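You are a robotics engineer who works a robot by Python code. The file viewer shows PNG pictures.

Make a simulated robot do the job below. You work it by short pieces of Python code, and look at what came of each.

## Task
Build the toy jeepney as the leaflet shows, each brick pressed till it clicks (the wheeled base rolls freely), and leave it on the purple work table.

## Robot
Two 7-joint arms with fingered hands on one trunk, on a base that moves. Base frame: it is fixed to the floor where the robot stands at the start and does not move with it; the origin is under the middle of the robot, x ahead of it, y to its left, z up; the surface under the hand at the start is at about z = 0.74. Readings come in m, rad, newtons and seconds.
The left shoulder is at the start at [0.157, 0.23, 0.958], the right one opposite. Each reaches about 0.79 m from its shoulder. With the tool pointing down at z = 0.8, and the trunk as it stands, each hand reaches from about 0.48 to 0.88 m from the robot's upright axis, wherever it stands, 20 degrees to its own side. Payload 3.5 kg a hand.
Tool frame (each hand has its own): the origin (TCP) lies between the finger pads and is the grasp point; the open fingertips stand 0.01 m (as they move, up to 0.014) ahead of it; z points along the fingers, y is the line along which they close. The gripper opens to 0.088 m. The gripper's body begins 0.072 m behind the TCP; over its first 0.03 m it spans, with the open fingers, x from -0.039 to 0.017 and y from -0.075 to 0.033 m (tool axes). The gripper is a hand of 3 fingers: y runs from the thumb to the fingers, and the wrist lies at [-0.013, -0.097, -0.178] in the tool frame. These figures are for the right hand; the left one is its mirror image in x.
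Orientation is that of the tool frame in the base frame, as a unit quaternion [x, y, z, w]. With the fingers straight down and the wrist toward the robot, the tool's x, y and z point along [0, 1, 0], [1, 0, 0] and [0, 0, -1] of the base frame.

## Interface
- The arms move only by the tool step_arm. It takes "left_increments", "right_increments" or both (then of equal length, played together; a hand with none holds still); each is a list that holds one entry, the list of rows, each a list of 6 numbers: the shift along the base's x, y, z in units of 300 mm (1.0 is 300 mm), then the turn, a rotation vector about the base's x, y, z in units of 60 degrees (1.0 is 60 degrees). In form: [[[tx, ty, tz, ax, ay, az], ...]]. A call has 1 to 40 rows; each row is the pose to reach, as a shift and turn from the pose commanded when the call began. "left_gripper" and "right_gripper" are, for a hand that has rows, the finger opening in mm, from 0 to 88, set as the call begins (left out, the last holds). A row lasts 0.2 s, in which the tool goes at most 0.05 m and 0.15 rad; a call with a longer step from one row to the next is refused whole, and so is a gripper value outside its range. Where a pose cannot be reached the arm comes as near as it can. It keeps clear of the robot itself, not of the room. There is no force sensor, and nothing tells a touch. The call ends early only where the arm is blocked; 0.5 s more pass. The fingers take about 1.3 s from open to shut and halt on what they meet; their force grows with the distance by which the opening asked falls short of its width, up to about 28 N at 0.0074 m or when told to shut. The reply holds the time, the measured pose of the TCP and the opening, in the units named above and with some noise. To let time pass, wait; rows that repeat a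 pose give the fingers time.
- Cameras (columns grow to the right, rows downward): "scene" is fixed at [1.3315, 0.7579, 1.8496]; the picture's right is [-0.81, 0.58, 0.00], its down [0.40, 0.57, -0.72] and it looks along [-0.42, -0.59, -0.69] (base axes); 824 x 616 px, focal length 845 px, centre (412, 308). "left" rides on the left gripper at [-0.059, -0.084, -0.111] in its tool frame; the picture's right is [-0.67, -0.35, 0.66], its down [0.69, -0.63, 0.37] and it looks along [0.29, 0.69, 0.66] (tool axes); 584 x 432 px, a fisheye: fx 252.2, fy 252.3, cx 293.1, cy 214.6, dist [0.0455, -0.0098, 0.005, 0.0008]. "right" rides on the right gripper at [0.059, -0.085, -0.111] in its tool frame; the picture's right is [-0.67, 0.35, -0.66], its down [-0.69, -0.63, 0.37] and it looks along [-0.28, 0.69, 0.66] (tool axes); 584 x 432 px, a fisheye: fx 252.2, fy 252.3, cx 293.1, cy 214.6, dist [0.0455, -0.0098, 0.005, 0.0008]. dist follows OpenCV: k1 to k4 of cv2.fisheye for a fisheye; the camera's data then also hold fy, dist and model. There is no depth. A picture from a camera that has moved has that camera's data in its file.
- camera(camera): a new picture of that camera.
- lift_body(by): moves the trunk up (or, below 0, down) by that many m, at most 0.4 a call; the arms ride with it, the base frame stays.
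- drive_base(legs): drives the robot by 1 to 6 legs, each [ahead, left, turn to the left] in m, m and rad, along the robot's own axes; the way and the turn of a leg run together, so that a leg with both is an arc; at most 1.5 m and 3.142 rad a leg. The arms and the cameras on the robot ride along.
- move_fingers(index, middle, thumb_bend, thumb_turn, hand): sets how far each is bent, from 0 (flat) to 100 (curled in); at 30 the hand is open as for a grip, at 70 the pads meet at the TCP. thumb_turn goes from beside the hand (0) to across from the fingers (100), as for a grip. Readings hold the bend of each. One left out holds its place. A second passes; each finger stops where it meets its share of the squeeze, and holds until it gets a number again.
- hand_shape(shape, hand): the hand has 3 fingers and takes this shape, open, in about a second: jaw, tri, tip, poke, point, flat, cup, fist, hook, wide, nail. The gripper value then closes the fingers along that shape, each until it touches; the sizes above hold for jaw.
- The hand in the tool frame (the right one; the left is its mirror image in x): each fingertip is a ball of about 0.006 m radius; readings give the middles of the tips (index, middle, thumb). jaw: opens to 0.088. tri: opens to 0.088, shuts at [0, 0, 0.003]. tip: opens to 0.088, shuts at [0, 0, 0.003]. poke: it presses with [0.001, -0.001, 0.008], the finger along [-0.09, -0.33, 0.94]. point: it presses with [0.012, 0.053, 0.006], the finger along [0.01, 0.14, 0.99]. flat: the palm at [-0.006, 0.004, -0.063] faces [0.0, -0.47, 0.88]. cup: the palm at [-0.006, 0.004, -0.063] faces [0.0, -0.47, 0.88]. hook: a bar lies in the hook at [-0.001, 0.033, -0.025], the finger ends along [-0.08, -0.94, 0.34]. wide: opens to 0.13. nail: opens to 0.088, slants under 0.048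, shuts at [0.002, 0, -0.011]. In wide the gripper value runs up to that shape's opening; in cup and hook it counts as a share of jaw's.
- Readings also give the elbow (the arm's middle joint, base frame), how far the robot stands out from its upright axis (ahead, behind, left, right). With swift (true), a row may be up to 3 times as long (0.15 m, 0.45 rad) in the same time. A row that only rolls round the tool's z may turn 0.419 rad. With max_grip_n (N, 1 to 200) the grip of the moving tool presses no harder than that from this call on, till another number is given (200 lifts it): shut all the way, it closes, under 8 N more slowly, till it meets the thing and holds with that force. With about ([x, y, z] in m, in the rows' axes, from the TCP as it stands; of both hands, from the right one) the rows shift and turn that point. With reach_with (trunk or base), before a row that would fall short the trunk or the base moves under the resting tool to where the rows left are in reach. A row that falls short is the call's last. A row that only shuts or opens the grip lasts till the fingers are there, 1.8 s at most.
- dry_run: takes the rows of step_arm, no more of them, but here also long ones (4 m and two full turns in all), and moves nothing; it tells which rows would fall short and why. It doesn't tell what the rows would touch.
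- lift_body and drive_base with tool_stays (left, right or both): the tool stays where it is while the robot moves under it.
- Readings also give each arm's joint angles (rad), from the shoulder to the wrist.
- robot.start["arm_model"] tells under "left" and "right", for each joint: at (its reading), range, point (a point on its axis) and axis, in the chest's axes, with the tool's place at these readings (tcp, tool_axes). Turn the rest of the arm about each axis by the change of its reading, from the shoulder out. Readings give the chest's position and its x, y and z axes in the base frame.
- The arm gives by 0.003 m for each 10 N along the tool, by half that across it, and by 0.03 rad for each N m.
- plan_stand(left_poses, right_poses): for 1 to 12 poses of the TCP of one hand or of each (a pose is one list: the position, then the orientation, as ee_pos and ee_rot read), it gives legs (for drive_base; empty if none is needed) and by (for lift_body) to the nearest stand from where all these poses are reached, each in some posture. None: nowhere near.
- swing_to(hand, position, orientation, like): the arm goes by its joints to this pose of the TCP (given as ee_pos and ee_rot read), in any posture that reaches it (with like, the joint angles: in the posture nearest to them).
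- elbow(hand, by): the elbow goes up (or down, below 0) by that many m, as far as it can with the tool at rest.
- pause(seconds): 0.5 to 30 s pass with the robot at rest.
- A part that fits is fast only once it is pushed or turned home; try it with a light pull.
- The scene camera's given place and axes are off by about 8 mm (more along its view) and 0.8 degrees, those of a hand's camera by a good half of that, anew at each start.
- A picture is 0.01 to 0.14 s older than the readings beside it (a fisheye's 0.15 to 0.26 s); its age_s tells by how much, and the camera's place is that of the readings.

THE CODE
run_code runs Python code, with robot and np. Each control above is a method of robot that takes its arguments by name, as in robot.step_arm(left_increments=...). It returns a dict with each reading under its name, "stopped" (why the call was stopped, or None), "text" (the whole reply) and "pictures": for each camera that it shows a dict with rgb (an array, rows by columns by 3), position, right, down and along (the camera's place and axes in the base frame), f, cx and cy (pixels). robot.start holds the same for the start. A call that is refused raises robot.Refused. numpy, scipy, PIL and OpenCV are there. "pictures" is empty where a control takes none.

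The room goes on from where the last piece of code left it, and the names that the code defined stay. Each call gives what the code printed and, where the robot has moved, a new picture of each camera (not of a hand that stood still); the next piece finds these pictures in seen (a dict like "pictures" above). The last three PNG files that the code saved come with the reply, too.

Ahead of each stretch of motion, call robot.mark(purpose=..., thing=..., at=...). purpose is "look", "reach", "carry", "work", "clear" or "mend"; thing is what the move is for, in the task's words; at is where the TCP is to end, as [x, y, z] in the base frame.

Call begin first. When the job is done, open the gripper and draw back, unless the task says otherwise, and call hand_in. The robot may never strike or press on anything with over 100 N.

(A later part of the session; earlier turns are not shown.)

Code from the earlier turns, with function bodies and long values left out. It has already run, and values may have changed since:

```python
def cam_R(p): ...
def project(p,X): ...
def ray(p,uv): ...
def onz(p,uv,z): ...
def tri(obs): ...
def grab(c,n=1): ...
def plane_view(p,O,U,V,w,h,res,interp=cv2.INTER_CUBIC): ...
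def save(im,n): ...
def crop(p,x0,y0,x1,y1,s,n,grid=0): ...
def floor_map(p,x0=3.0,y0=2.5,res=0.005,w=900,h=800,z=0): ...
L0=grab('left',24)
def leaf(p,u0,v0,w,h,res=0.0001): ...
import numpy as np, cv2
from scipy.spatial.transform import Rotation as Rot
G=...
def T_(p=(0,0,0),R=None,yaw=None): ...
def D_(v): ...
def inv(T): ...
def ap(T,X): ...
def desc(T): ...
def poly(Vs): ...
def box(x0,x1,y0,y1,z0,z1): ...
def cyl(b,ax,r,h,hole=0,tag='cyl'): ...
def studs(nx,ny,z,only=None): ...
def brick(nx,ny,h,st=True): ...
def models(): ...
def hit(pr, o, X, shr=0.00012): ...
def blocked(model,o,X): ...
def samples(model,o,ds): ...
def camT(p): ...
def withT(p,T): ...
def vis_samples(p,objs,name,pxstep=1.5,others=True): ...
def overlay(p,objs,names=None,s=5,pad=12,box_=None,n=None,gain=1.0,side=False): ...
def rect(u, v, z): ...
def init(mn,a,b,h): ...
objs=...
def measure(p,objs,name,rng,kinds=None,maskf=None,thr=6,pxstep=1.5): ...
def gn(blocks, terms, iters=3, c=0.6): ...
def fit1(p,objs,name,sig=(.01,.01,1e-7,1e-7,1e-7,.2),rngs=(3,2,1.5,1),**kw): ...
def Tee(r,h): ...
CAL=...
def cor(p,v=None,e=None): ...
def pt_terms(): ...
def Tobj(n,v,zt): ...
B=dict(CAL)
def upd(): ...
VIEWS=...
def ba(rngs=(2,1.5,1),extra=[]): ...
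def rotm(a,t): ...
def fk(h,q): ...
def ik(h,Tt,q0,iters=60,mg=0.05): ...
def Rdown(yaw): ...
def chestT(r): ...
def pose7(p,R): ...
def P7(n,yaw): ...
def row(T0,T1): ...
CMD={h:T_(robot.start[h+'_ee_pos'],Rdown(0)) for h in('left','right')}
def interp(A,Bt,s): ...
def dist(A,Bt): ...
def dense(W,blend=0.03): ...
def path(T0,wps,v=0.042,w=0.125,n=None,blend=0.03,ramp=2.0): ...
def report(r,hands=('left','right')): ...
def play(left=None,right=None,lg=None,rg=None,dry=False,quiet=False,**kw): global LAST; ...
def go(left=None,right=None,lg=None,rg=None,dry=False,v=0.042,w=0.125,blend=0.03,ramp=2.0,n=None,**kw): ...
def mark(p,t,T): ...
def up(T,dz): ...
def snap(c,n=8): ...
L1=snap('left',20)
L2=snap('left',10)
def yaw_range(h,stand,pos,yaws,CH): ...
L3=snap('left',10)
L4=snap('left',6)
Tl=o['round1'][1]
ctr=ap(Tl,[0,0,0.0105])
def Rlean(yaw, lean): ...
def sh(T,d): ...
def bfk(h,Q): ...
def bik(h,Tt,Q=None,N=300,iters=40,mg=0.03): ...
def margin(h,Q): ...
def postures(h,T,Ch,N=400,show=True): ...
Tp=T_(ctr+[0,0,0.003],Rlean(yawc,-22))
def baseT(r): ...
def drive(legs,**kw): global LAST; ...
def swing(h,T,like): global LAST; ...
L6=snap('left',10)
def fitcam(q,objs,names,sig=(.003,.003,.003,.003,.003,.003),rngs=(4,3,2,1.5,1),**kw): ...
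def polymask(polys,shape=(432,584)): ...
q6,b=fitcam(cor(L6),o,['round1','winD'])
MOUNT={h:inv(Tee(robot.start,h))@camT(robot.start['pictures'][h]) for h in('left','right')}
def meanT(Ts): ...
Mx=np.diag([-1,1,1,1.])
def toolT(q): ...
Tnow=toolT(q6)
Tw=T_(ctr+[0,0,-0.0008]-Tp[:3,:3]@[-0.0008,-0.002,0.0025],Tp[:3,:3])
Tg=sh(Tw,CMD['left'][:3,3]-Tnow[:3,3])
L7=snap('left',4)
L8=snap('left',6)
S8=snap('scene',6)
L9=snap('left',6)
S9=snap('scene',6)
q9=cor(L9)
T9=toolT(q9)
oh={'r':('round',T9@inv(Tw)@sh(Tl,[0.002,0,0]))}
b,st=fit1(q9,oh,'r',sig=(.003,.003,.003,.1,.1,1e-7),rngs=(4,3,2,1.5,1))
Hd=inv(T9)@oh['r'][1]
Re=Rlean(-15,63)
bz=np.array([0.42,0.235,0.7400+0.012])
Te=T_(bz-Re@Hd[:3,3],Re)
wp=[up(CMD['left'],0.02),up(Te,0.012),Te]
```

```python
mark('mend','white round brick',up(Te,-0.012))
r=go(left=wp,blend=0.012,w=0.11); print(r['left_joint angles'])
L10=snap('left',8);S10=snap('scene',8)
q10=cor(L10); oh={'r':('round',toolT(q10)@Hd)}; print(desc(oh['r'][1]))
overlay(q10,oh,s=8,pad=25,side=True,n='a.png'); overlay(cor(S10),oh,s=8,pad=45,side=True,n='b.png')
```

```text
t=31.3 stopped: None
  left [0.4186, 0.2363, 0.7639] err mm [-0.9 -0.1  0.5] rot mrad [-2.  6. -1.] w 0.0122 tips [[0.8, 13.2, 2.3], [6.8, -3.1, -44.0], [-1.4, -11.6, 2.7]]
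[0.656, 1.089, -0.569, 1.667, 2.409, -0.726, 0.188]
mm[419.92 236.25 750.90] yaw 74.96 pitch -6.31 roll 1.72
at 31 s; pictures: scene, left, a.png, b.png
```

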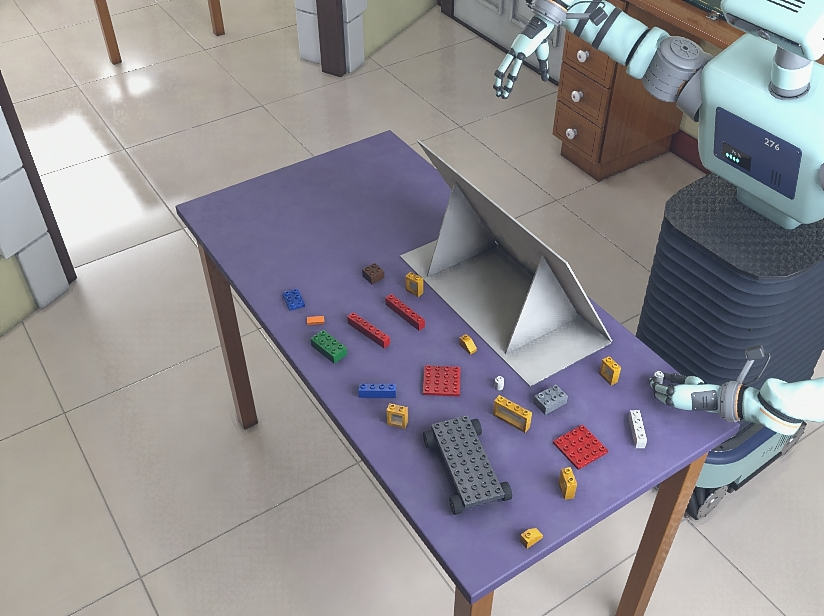

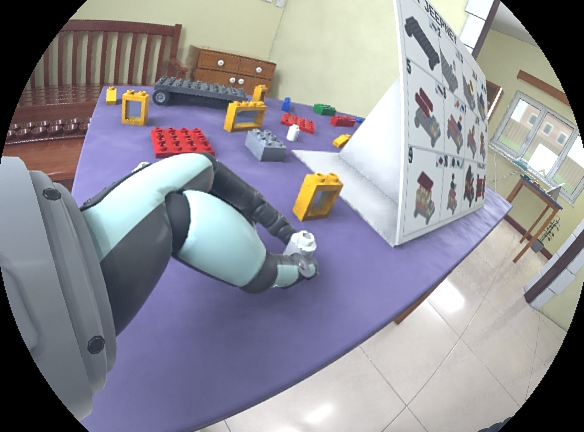

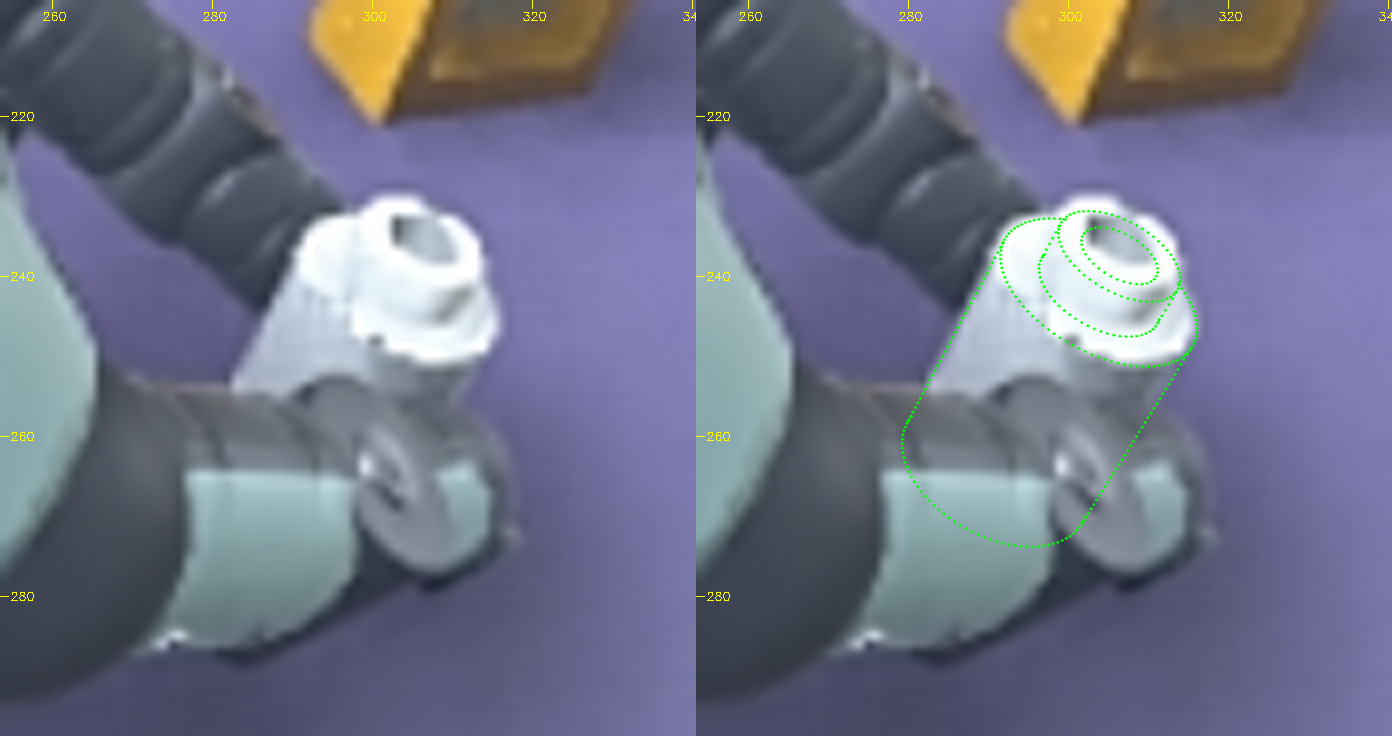

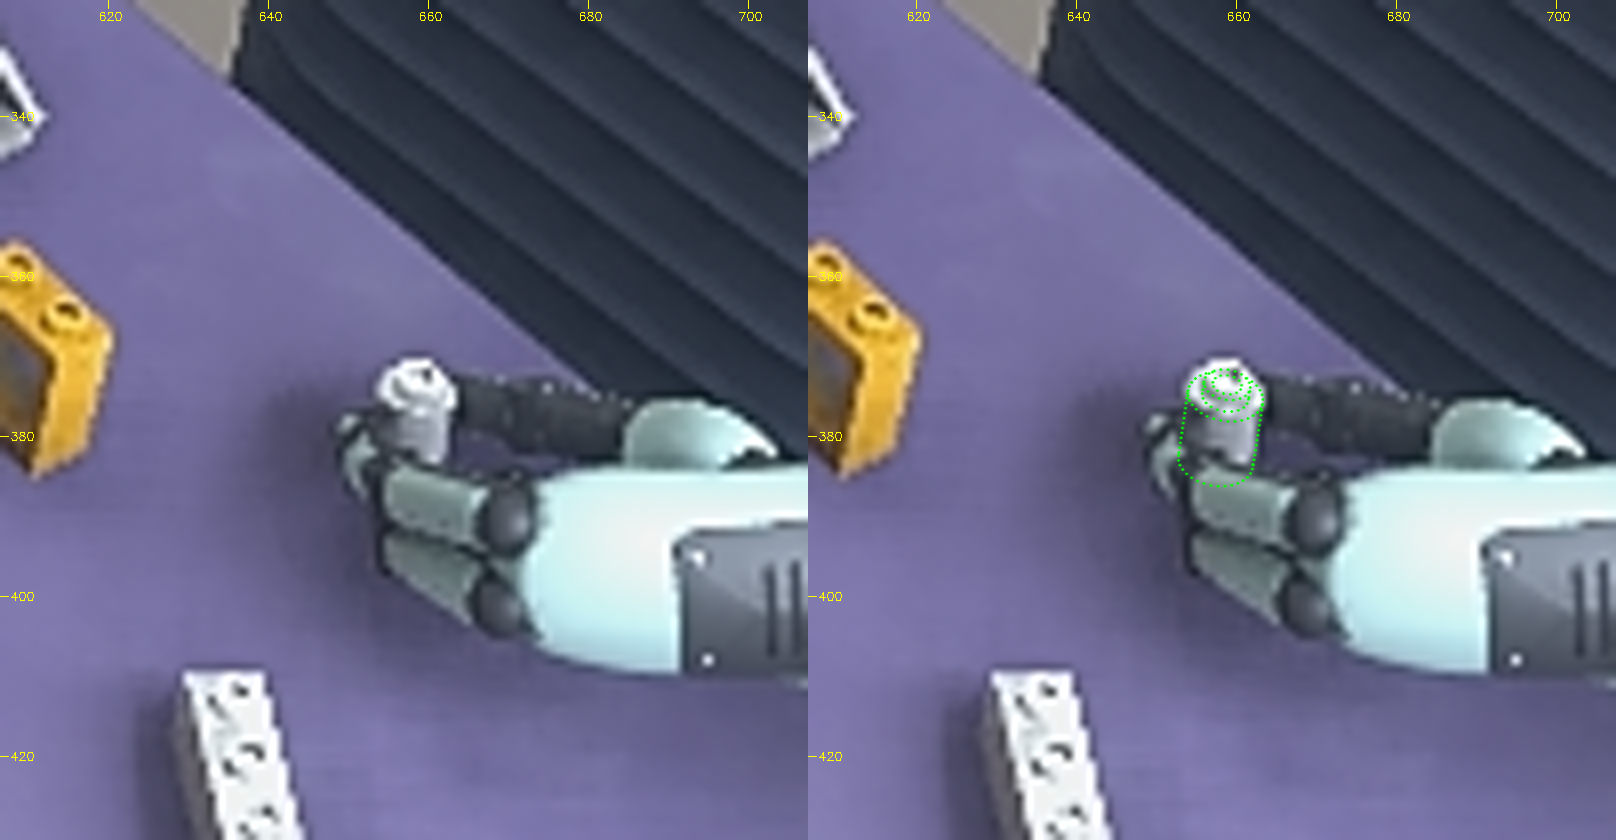

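```python
G['SH']=0.0045; M=models()
L10=snap('left',16)
HANDL=polymask([[(0,150),(80,185),(130,160),(190,148),(215,158),(300,228),(320,228),(322,280),(250,295),(175,262),(120,340),(100,432),(0,432)]])
L10['mask']=HANDL; L0['mask']=None
L6['stand']=L10['stand']=1
def corw(p,v,e,od):
    T=camT(p)@D_(v)@D_(e); c=np.array([0.6,0,0]); W=T_(c+[od[0],od[1],od[2]],yaw=np.degrees(od[3]))@T_(-c)
    return withT(p,W@T)
def ba(rngs=(2,1.5,1),extra=[],show=True):
    for rng in rngs:
        terms=pt_terms()+list(extra)
        for k,(p,names) in enumerate(VIEWS):
            en='e%d'%k; on='od%d'%p.get('stand',0)
            if en not in B: B[en]=dict(v=np.zeros(6),sig=[1e-7]*6 if p['cam']=='scene' else [.0004]*3+[.002]*3)
            if on not in B: B[on]=dict(v=np.zeros(4),sig=[1e-7]*4 if on=='od0' else [.004,.004,.0005,.005])
            q=corw(p,B[p['cam']]['v'],B[en]['v'],B[on]['v'])
            for n in names:
                m=measure(q,objs,n,rng)
                if m is None or len(m['X'])<3: continue
                terms.append(([p['cam'],en,on,n,'zt'],lambda v,e,od,o,z,n=n,m=m,p=p:(project(corw(p,v,e,od),ap(Tobj(n,o,z),m['X']))*m['n']).sum(1)-m['d'],m['w']*0.5,True))
        gn(B,terms,2); upd()
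    if show:
        for k in B:
            if k in CAL or k[0]=='e' or k[:2]=='od': print(k,(B[k]['v']*1000).round(1),(B[k]['sd']*1000).round(1))
def vq(k):
    p=VIEWS[k][0]; return corw(p,B[p['cam']]['v'],B['e%d'%k]['v'],B['od%d'%p.get('stand',0)]['v'])
VIEWS.append((L10,['winD','winC','scr','grey','roofB','slope1','round2','winA','green']))
VIEWS.append((L6,['winD']))
ba((3,2,1.5,1))
overlay(vq(4),objs,VIEWS[4][1]+['car'],s=6,n='a.png',box_=(100,70,370,230))
crop(L10,140,70,280,130,10,'b.png',10)
```

```text
scene [  6.1  -4.1 -14.7   2.1   5.4  11.2] [3.  2.7 1.9 1.8 2.2 1.6]
left [ 2.3  5.8  1.4  1.8  0.4 -6.8] [0.5 0.5 0.7 1.4 1.7 1.7]
right [-2.1  2.5 -0.5 -1.5 -2.1 -0.7] [1.4 1.7 3.  7.5 7.4 7.7]
zt [-0.9] [0.5]
e0 [0. 0. 0. 0. 0. 0.] [0. 0. 0. 0. 0. 0.]
e1 [ 0.1 -0.2  0.   0.4 -0.2 -0.4] [0.4 0.4 0.3 1.2 1.3 1.3]
e2 [ 0.1  0.  -0.   0.7  0.5 -0.8] [0.3 0.3 0.3 1.2 1.4 1.4]
e3 [ 0.   0.3  0.  -1.6  0.2  0.2] [0.3 0.3 0.3 1.2 1.4 1.4]
od0 [0. 0. 0. 0.] [0. 0. 0. 0.]
e4 [ 0.1  0.  -0.   0.2  0.6  0.4] [0.4 0.4 0.4 1.6 1.6 1.6]
od1 [-0.8  0.3  0.3 -1.5] [0.9 0.7 0.4 2.4]
e5 [-0.2 -0.  -0.  -0.  -0.9  0. ] [0.4 0.4 0.4 1.9 1.8 2. ]
at 31 s; pictures: a.png, b.png
```

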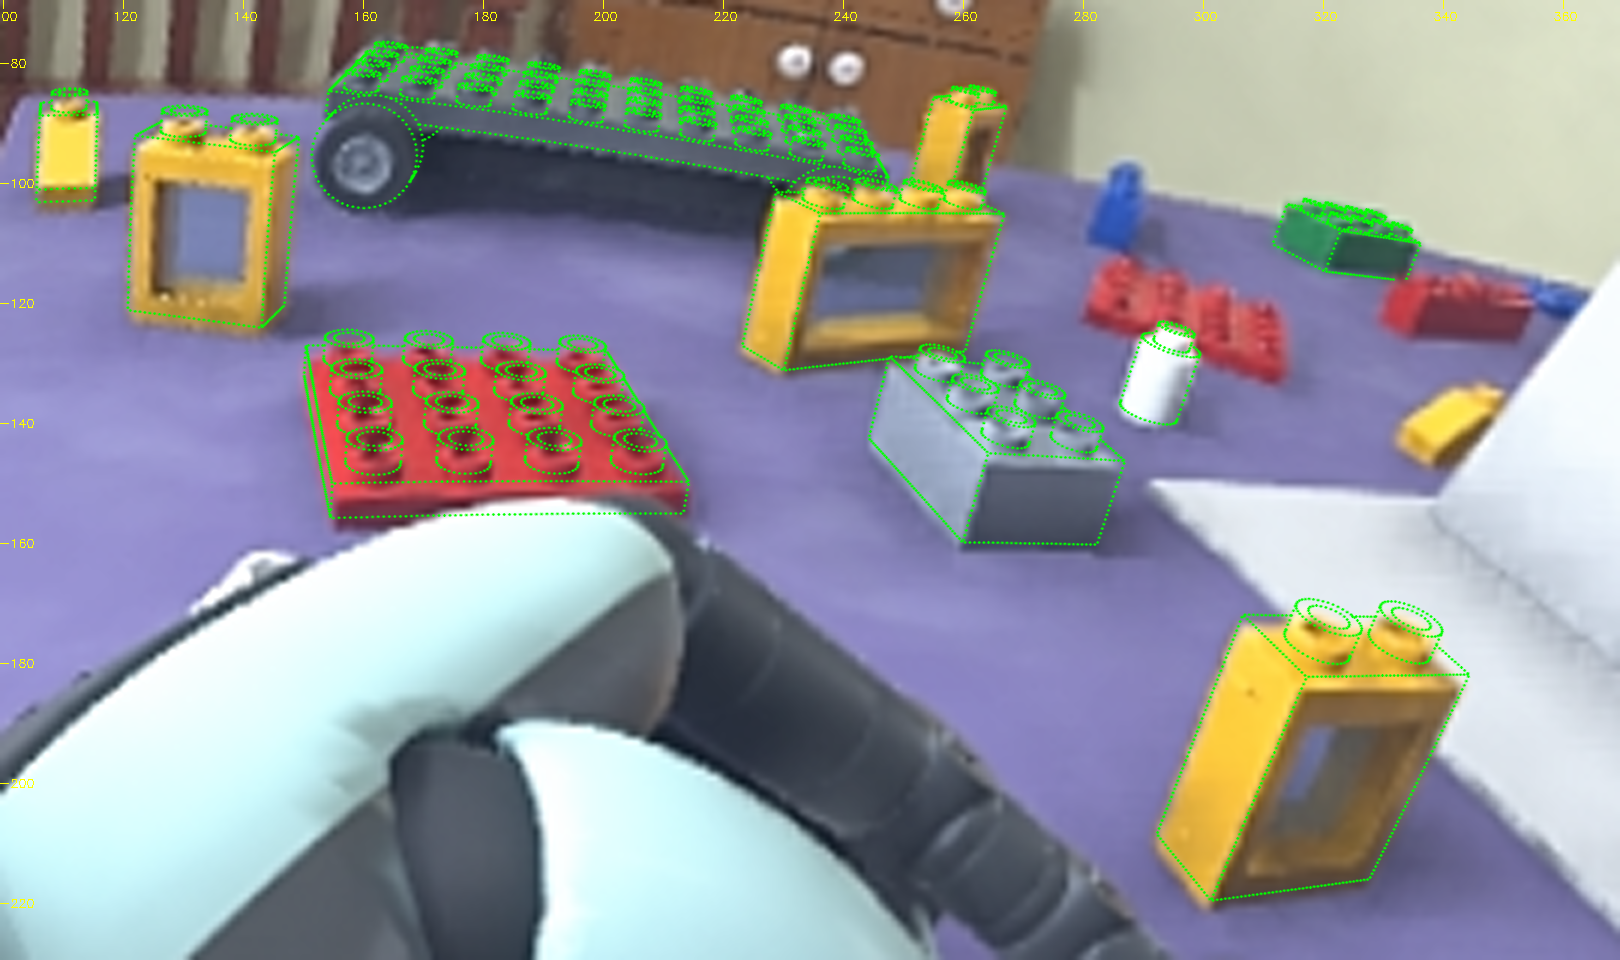

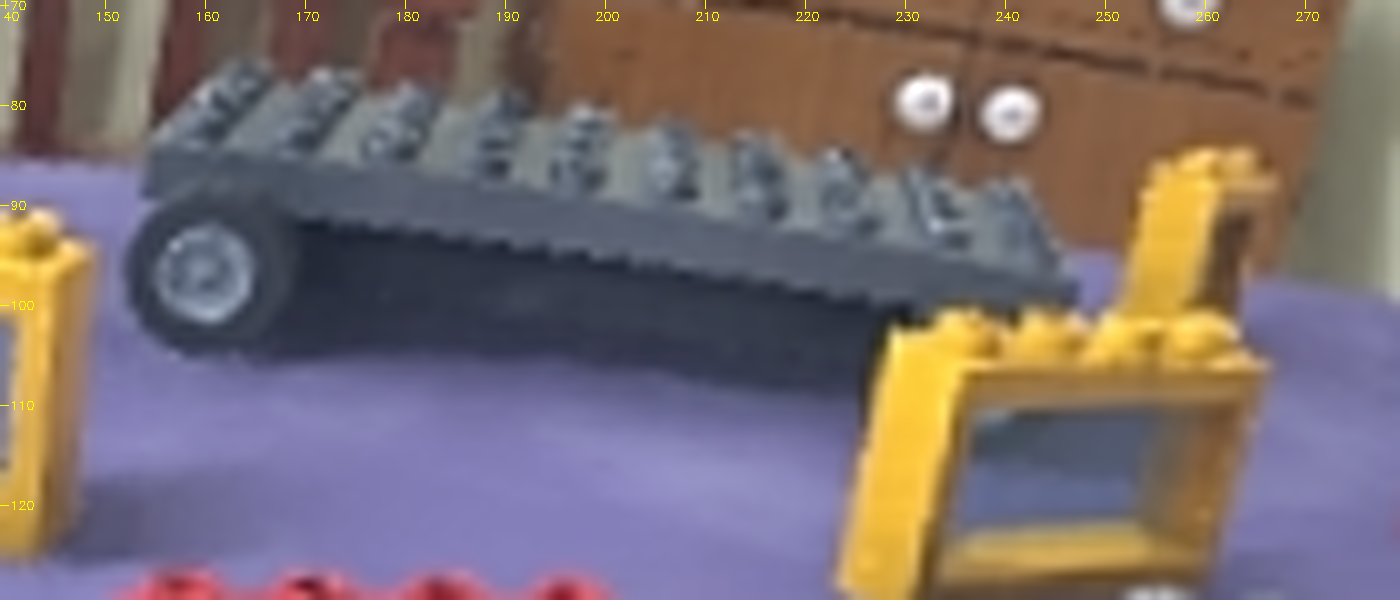

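```python
q,b=fitcam(vq(4),objs,VIEWS[4][1],rngs=(4,3,3,2),kinds=['sil','crease']); print((b['v']*1000).round(2))
q,b=fitcam(q,objs,VIEWS[4][1],rngs=(1.5,1,1)); print((b['v']*1000).round(2))
overlay(q,objs,VIEWS[4][1],s=6,n='a.png',box_=(100,70,370,230))
ex=[]
for n in VIEWS[4][1]:
    X=np.array([[0,0,0.01]]); uv=project(q,ap(objs[n][1],X))
    ex.append((['left','e4','od1',n,'zt'],lambda v,e,od,o,z,n=n,X=X,uv=uv:(project(corw(L10,v,e,od),ap(Tobj(n,o,z),X))-uv).ravel(),200,False))
ba((1,),ex,show=False); ba((1.5,1,1))
overlay(vq(4),objs,VIEWS[4][1],s=6,n='b.png',box_=(100,70,370,230))
```

```text
[ 0.25 -0.12  3.1   3.18  2.48 -0.46]
[-0.23  0.43  0.68  2.18  0.12 -1.07]
scene [  8.1  -3.9 -12.9   2.    4.2   9.4] [3.  2.7 1.9 1.8 2.1 1.6]
left [ 3.8  4.8  0.6 -1.2 -2.3 -6.8] [0.5 0.5 0.7 1.4 1.6 1.6]
right [-2.1  2.5 -0.5 -1.5 -2.1 -0.7] [1.4 1.7 3.  7.5 7.4 7.7]
zt [-1.4] [0.5]
e0 [0. 0. 0. 0. 0. 0.] [0. 0. 0. 0. 0. 0.]
e1 [ 0.2 -0.2  0.1  0.4  0.6 -1.1] [0.4 0.4 0.3 1.2 1.3 1.2]
e2 [ 0.2  0.1  0.   1.1  1.2 -1. ] [0.3 0.3 0.3 1.2 1.4 1.4]
e3 [ 0.1  0.5  0.1 -1.4  0.8 -0. ] [0.3 0.3 0.3 1.2 1.4 1.4]
od0 [0. 0. 0. 0.] [0. 0. 0. 0.]
e4 [ 0.2 -0.4 -0.3 -0.1 -0.6  1.4] [0.4 0.4 0.4 1.6 1.6 1.6]
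od1 [-1.2 -0.   0.9 -0.9] [0.9 0.7 0.4 2.4]
e5 [-0.1  0.  -0.  -0.1 -0.4  0. ] [0.4 0.4 0.4 1.8 1.8 2. ]
at 31 s; pictures: a.png, b.png
```

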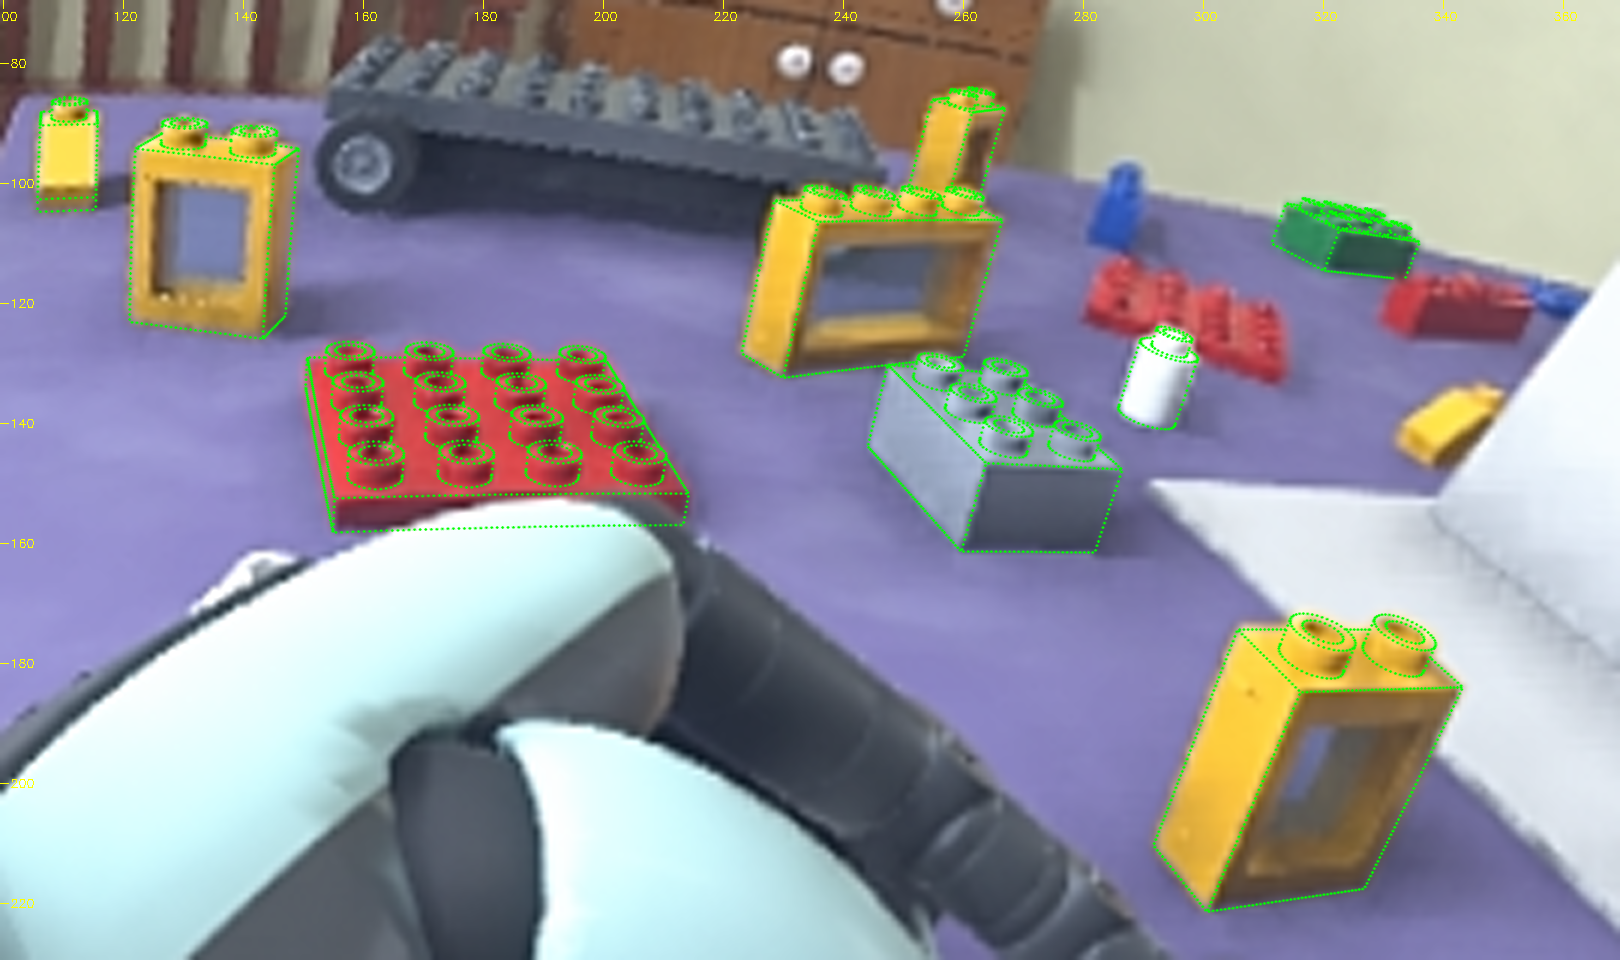

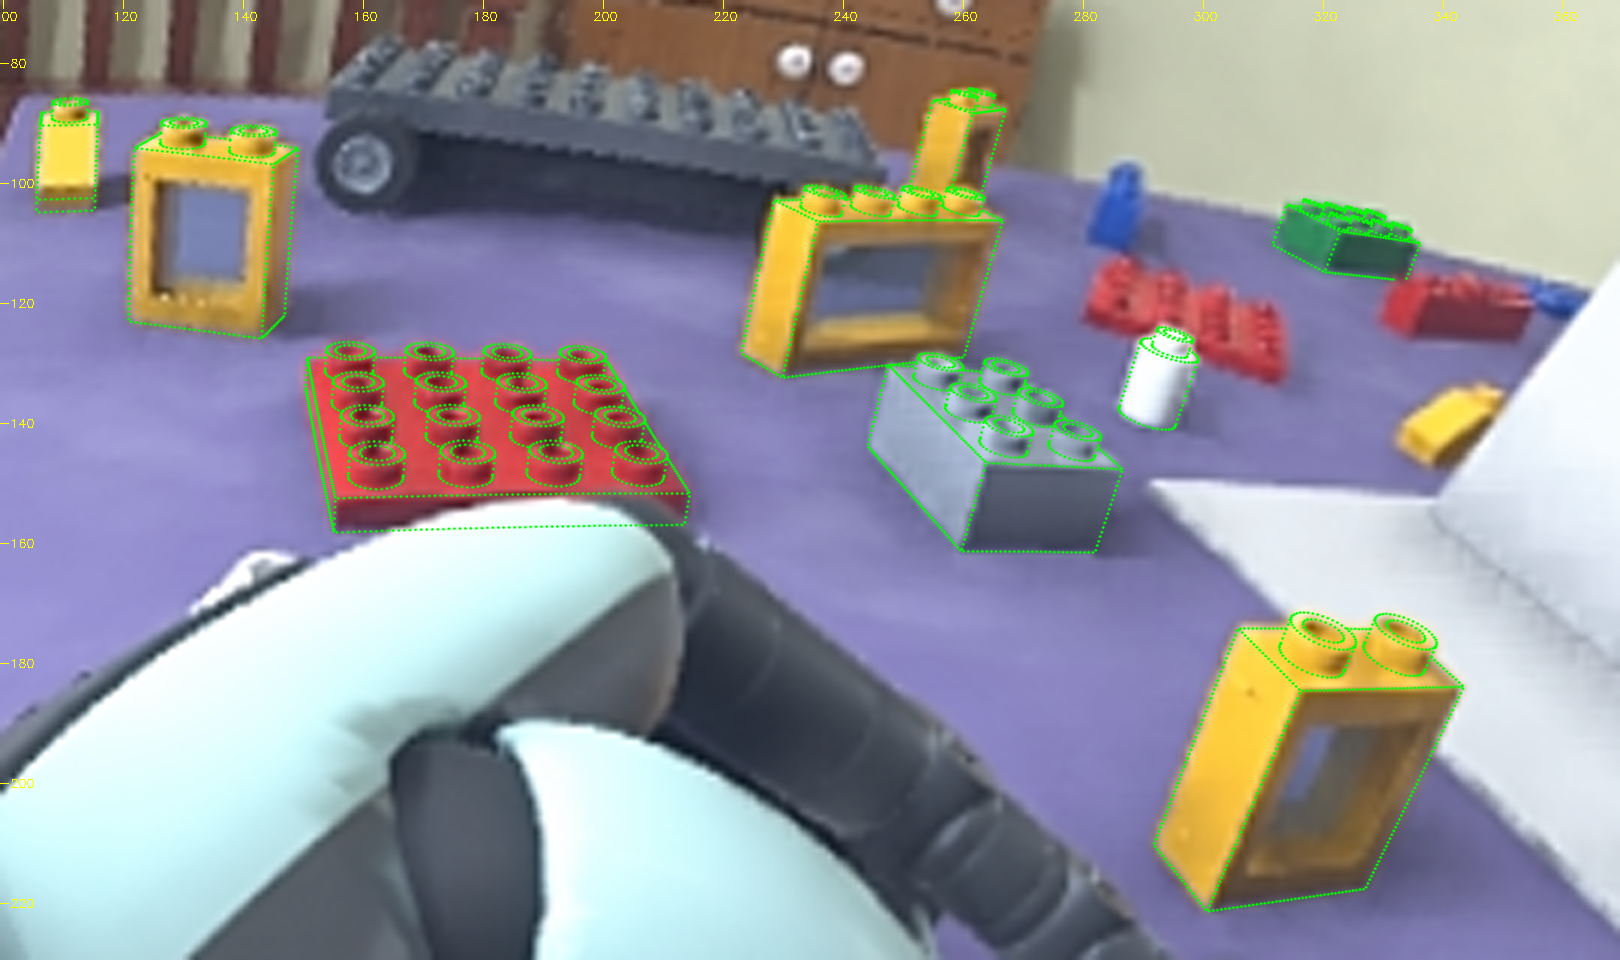

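```python
G['LIP']=0.0064; G['SH']=0.0046; M=models()
zt=0.74+B['zt']['v'][0]
L10b=dict(L10); L10b['mask']=L9['mask']; q10=withT(L10b,camT(vq(4))); oh={'r':('round',toolT(q10)@Hd)}
fit1([q10,cor(S10)],oh,'r',sig=(.002,.002,.002,.03,.03,1e-7),rngs=(2,1.5,1)); print(desc(oh['r'][1]),zt)
dz=oh['r'][1][2,3]-zt; print(dz)
r=go(left=[up(CMD['left'],-dz+0.0002)],v=0.005,ramp=1)
r=play(left=[CMD['left']],lg=32)
L11=snap('left',4);S11=snap('scene',6)
a=crop(L11,250,200,350,310,7,None,10); b=crop(S11,630,350,700,427,10,None,10); save(np.hstack([a,b]),'a.png')
```

```text
mm[419.22 234.71 751.98] yaw 74.93 pitch -5.36 roll 1.81 0.7385654253010387
0.013419481223749807
t=32.5 stopped: None
  left [0.4197, 0.2361, 0.752] err mm [ 0.2 -0.3  1.8] rot mrad [-3.  5.  1.] w 0.0123 tips [[0.8, 13.2, 2.3], [6.8, -3.1, -44.0], [-1.2, -11.2, 2.7]]
t=33.8 stopped: None
  left [0.4183, 0.2365, 0.7504] err mm [-1.2  0.1  0.2] rot mrad [-0.  5.  1.] w 0.0301 tips [[-0.1, 21.6, 2.7], [7.4, -3.2, -40.8], [0.4, -23.7, 2.8]]
at 34 s; pictures: scene, left, a.png
```

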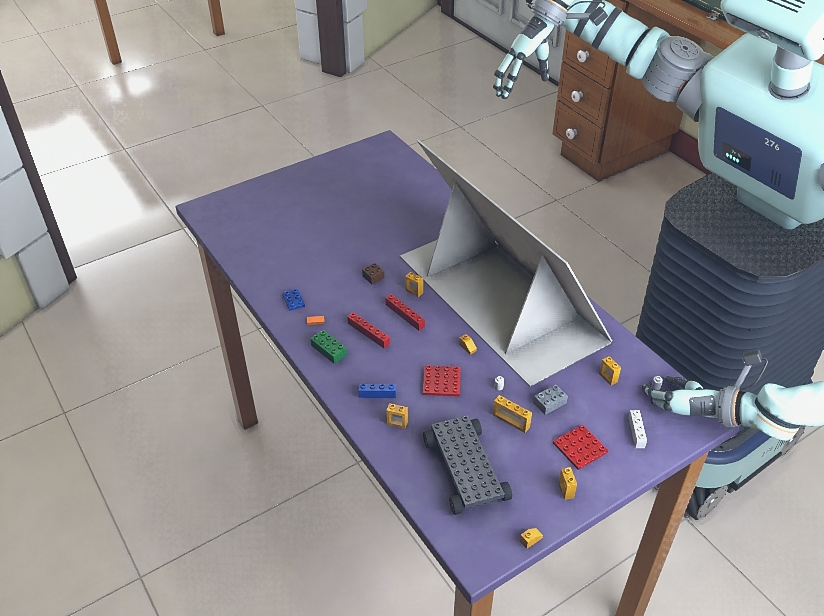

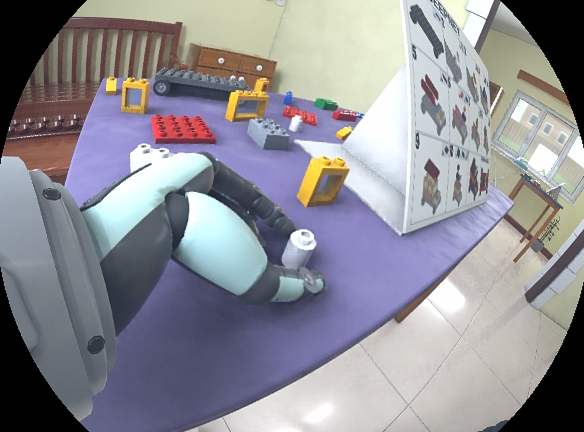

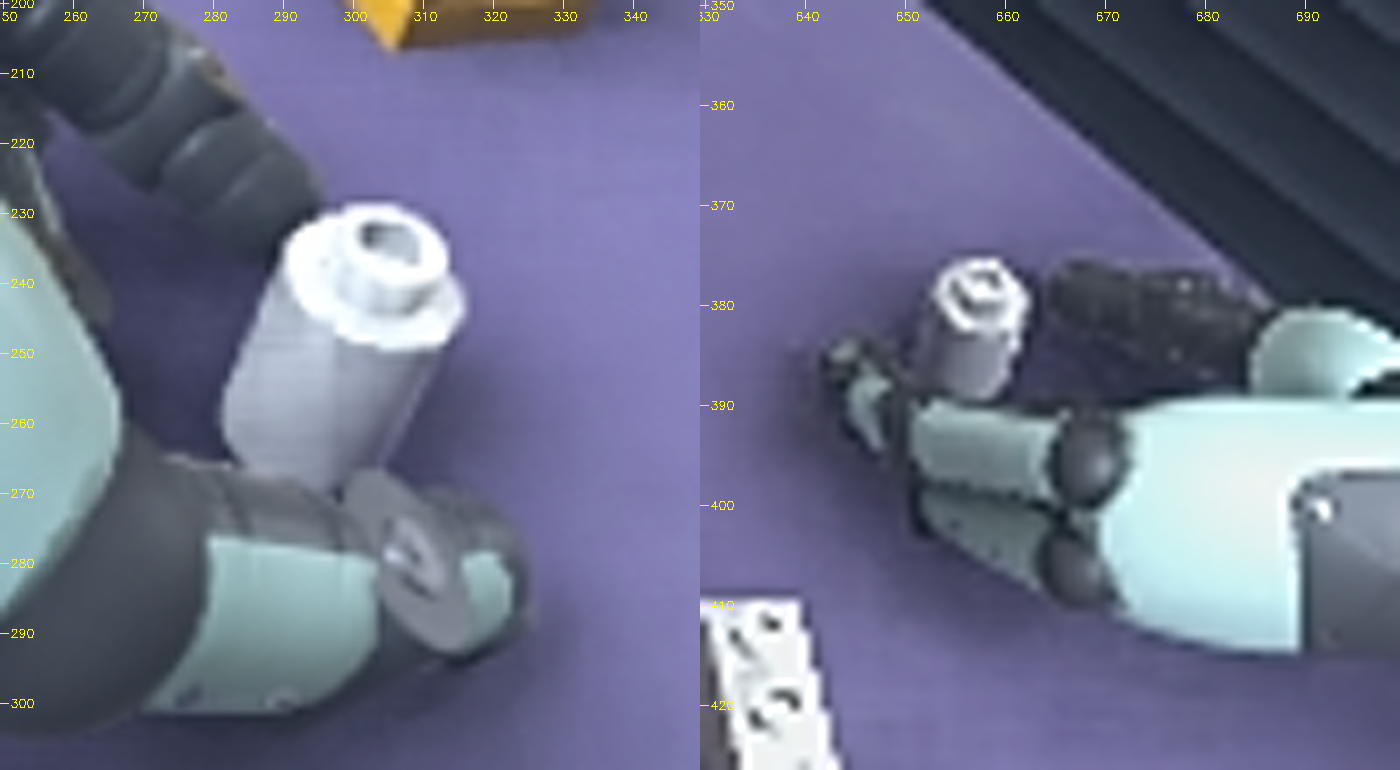

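```python
o={'r':('round',T_([0.4192,0.2347,zt]))}
fit1(cor(S11),o,'r',rngs=(2,1.5,1)); print(desc(o['r'][1])); pr=o['r'][1][:3,3].copy()
R=Rdown(-15); Tg=T_(pr+[0,0,0.0155]-R@[0.002,0.001,0],R)
wp=[up(CMD['left'],0.03),up(Tg,0.036)]
go(left=wp,dry=True,blend=0.015)
mark('mend','white round brick',Tg)
r=go(left=wp,blend=0.015,w=0.13); print(r['left_joint angles'])
r=robot.hand_shape(shape='jaw',hand='left'); LAST=r
L12=snap('left',10);S12=snap('scene',6)
o={'r':('round',T_(pr))}; o['winD']=objs['winD']
overlay(cor(L12),o,s=5,pad=20,side=True,n='a.png')
```

```text
mm[419.06 233.47 738.57] yaw 0.00 pitch 0.00 roll 0.00
every row is in reach
t=36.4 stopped: None
  left [0.4178, 0.2319, 0.7915] err mm [0.2 0.1 1.4] rot mrad [-2. -1.  1.] w 0.0306 tips [[-0.1, 21.6, 2.7], [7.4, -3.2, -40.8], [-1.0, -22.8, 2.5]]
[1.318, 1.239, -1.115, 2.145, 1.22, -1.326, 1.475]
at 37 s; pictures: scene, left, a.png
```

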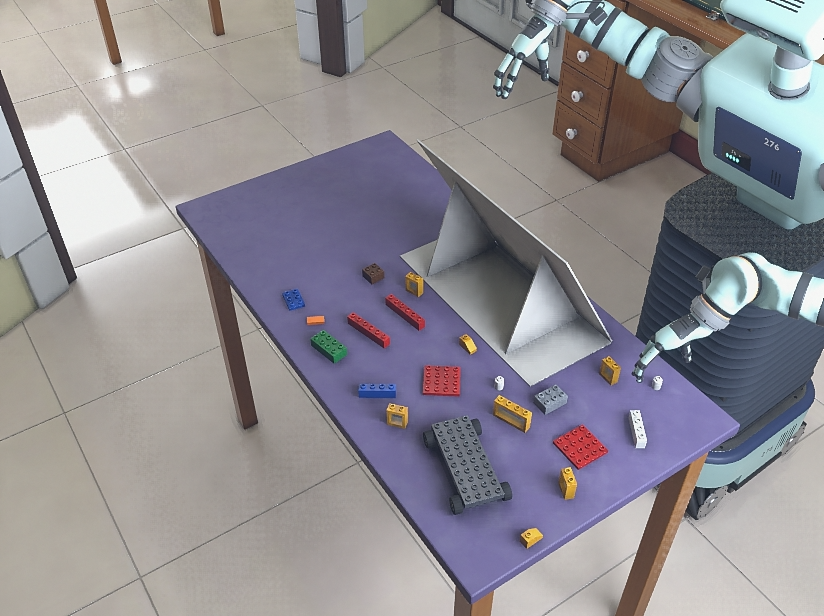

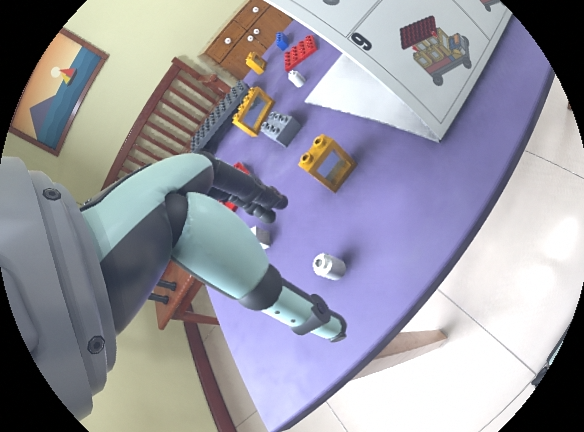

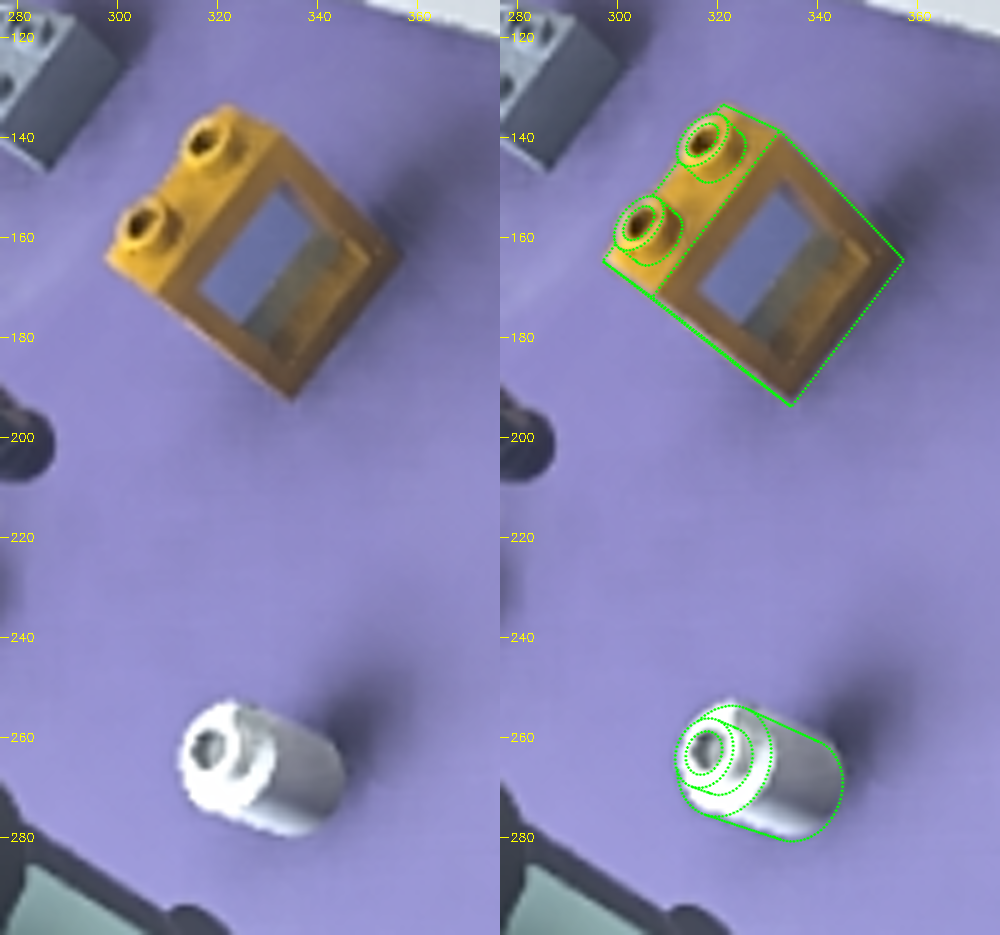

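```python
q,b=fitcam(cor(L12),o,['r','winD'],rngs=(2,1.5,1)); Tnow=toolT(q); print(desc(Tnow)); print(desc(CMD['left']))
Tg2=sh(Tg,CMD['left'][:3,3]-Tnow[:3,3])
r=go(left=[up(Tg2,0.015),Tg2],v=0.012,lg=30,blend=0.008)
r=play(left=[Tg2]*4,lg=8,max_grip_n=7)
L13=snap('left',4)
r=go(left=[up(Tg2,0.012)],v=0.006)
L14=snap('left',4);S14=snap('scene',6)
a=crop(L13,250,200,350,310,6,None,10);a2=crop(L14,250,200,350,310,6,None,10); b=crop(S14,635,345,690,411,10,None,10); save(np.hstack([a,a2,b]),'a.png')
```

```text
mm[416.85 233.20 789.68] yaw 74.96 pitch 0.05 roll -179.84
mm[417.57 231.80 790.07] yaw 75.00 pitch 0.00 roll -180.00
t=38.9 stopped: None
  left [0.4182, 0.2303, 0.7544] err mm [-0.1 -0.1 -0.1] rot mrad [-1.  2. -2.] w 0.0341 tips [[-4.8, 19.1, 2.8], [9.1, 21.7, 2.9], [0.3, -26.3, 3.4]]
t=40.4 stopped: None
  left [0.4182, 0.2304, 0.7545] err mm [-0.1  0.   0. ] rot mrad [-1.  2. -2.] w 0.0105 tips [[-4.8, 10.0, 3.5], [9.9, 11.4, 3.7], [-1.4, -11.4, 0.7]]
t=41.6 stopped: None
  left [0.4179, 0.2312, 0.7674] err mm [-0.4  0.8  0.9] rot mrad [-4. -1. -2.] w 0.0104 tips [[-5.1, 9.2, 2.7], [9.9, 11.4, 3.7], [-1.0, -12.0, 1.8]]
at 42 s; pictures: scene, left, a.png
```

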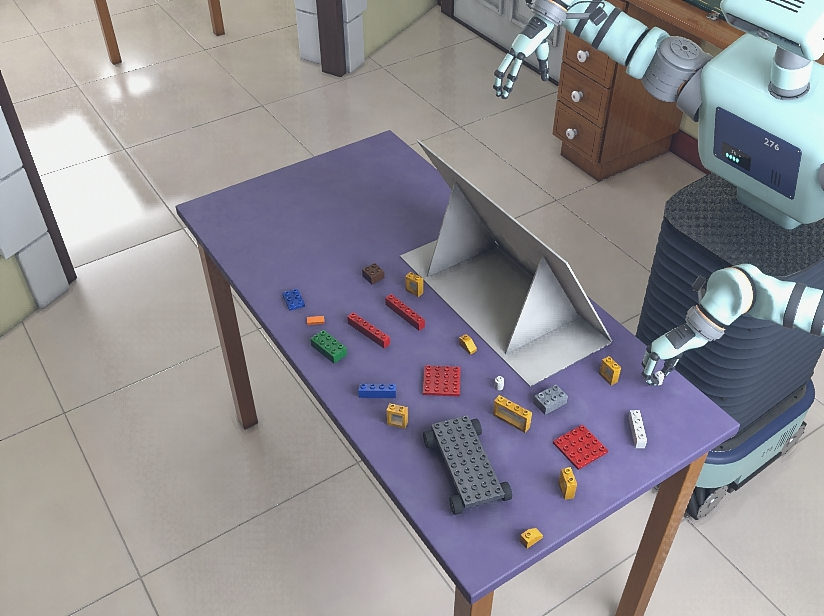

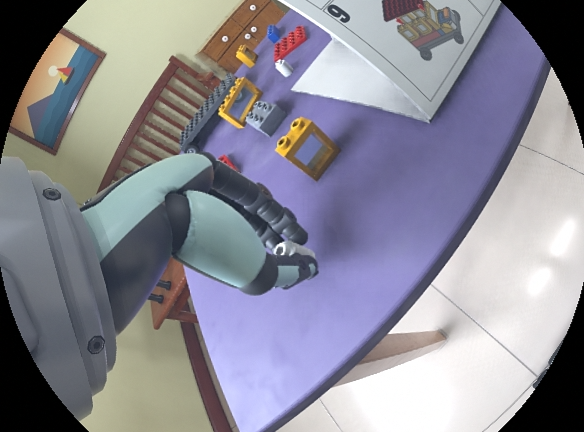

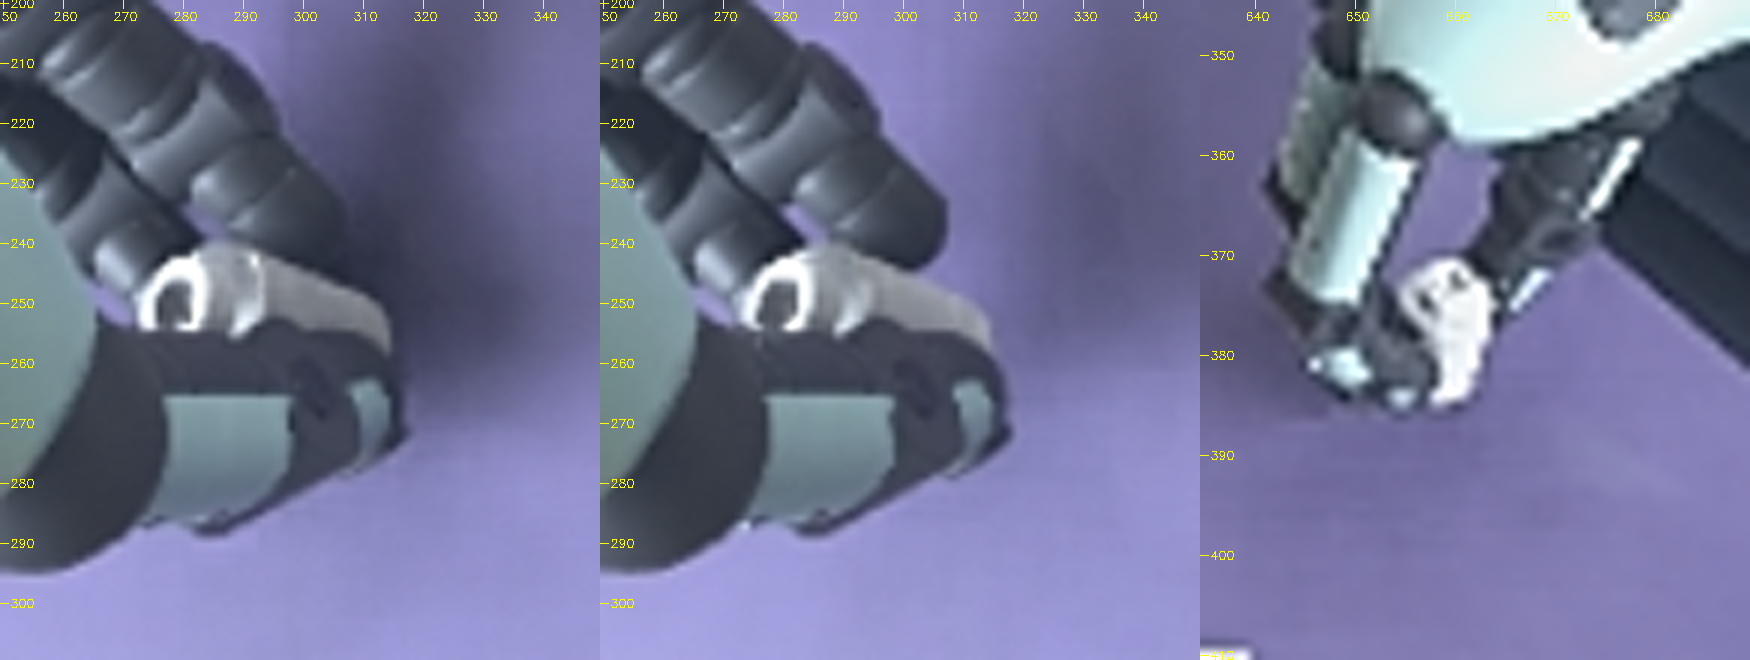

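```python
L14=snap('left',12);S14=snap('scene',12)
L14['mask']=polymask([[(200,150),(265,252),(290,254),(298,252),(310,254),(322,270),(280,300),(150,300)]])
S14['mask']=polymask([[(640,370),(654,375),(658,380),(658,390),(640,390)]],(616,824))
q,b=fitcam(cor(L14),objs,['winD','grey','scr','round2'],rngs=(2,1.5,1)); T14=toolT(q); print(desc(T14))
oh={'r':('round',T_(ap(T14,[0.003,0.0,0.0155])))}
b,st=fit1([q,cor(S14)],oh,'r',sig=(.003,.003,.003,.1,.1,1e-7),rngs=(4,3,2,1.5,1)); print(st,(b['sd']*1000).round(1))
print(desc(oh['r'][1])); Hd=inv(T14)@oh['r'][1]; print(Hd.round(4))
overlay(q,oh,s=10,side=True,n='a.png');overlay(cor(S14),oh,s=16,side=True,n='b.png')
```

```text
mm[416.13 231.50 765.06] yaw 75.06 pitch 0.09 roll -179.90
[(90, 91, 0.19), (52, 53, 0.37)] [ 0.6  0.2  0.4 13.  26.   0. ]
mm[418.04 233.63 750.12] yaw -0.01 pitch 0.63 roll -0.91
[[ 0.2577  0.9661  0.0167  0.0026]
 [ 0.9662 -0.2578  0.0048  0.0013]
 [ 0.0089  0.0149 -0.9998  0.0149]
 [ 0.      0.      0.      1.    ]]
at 42 s; pictures: a.png, b.png
```

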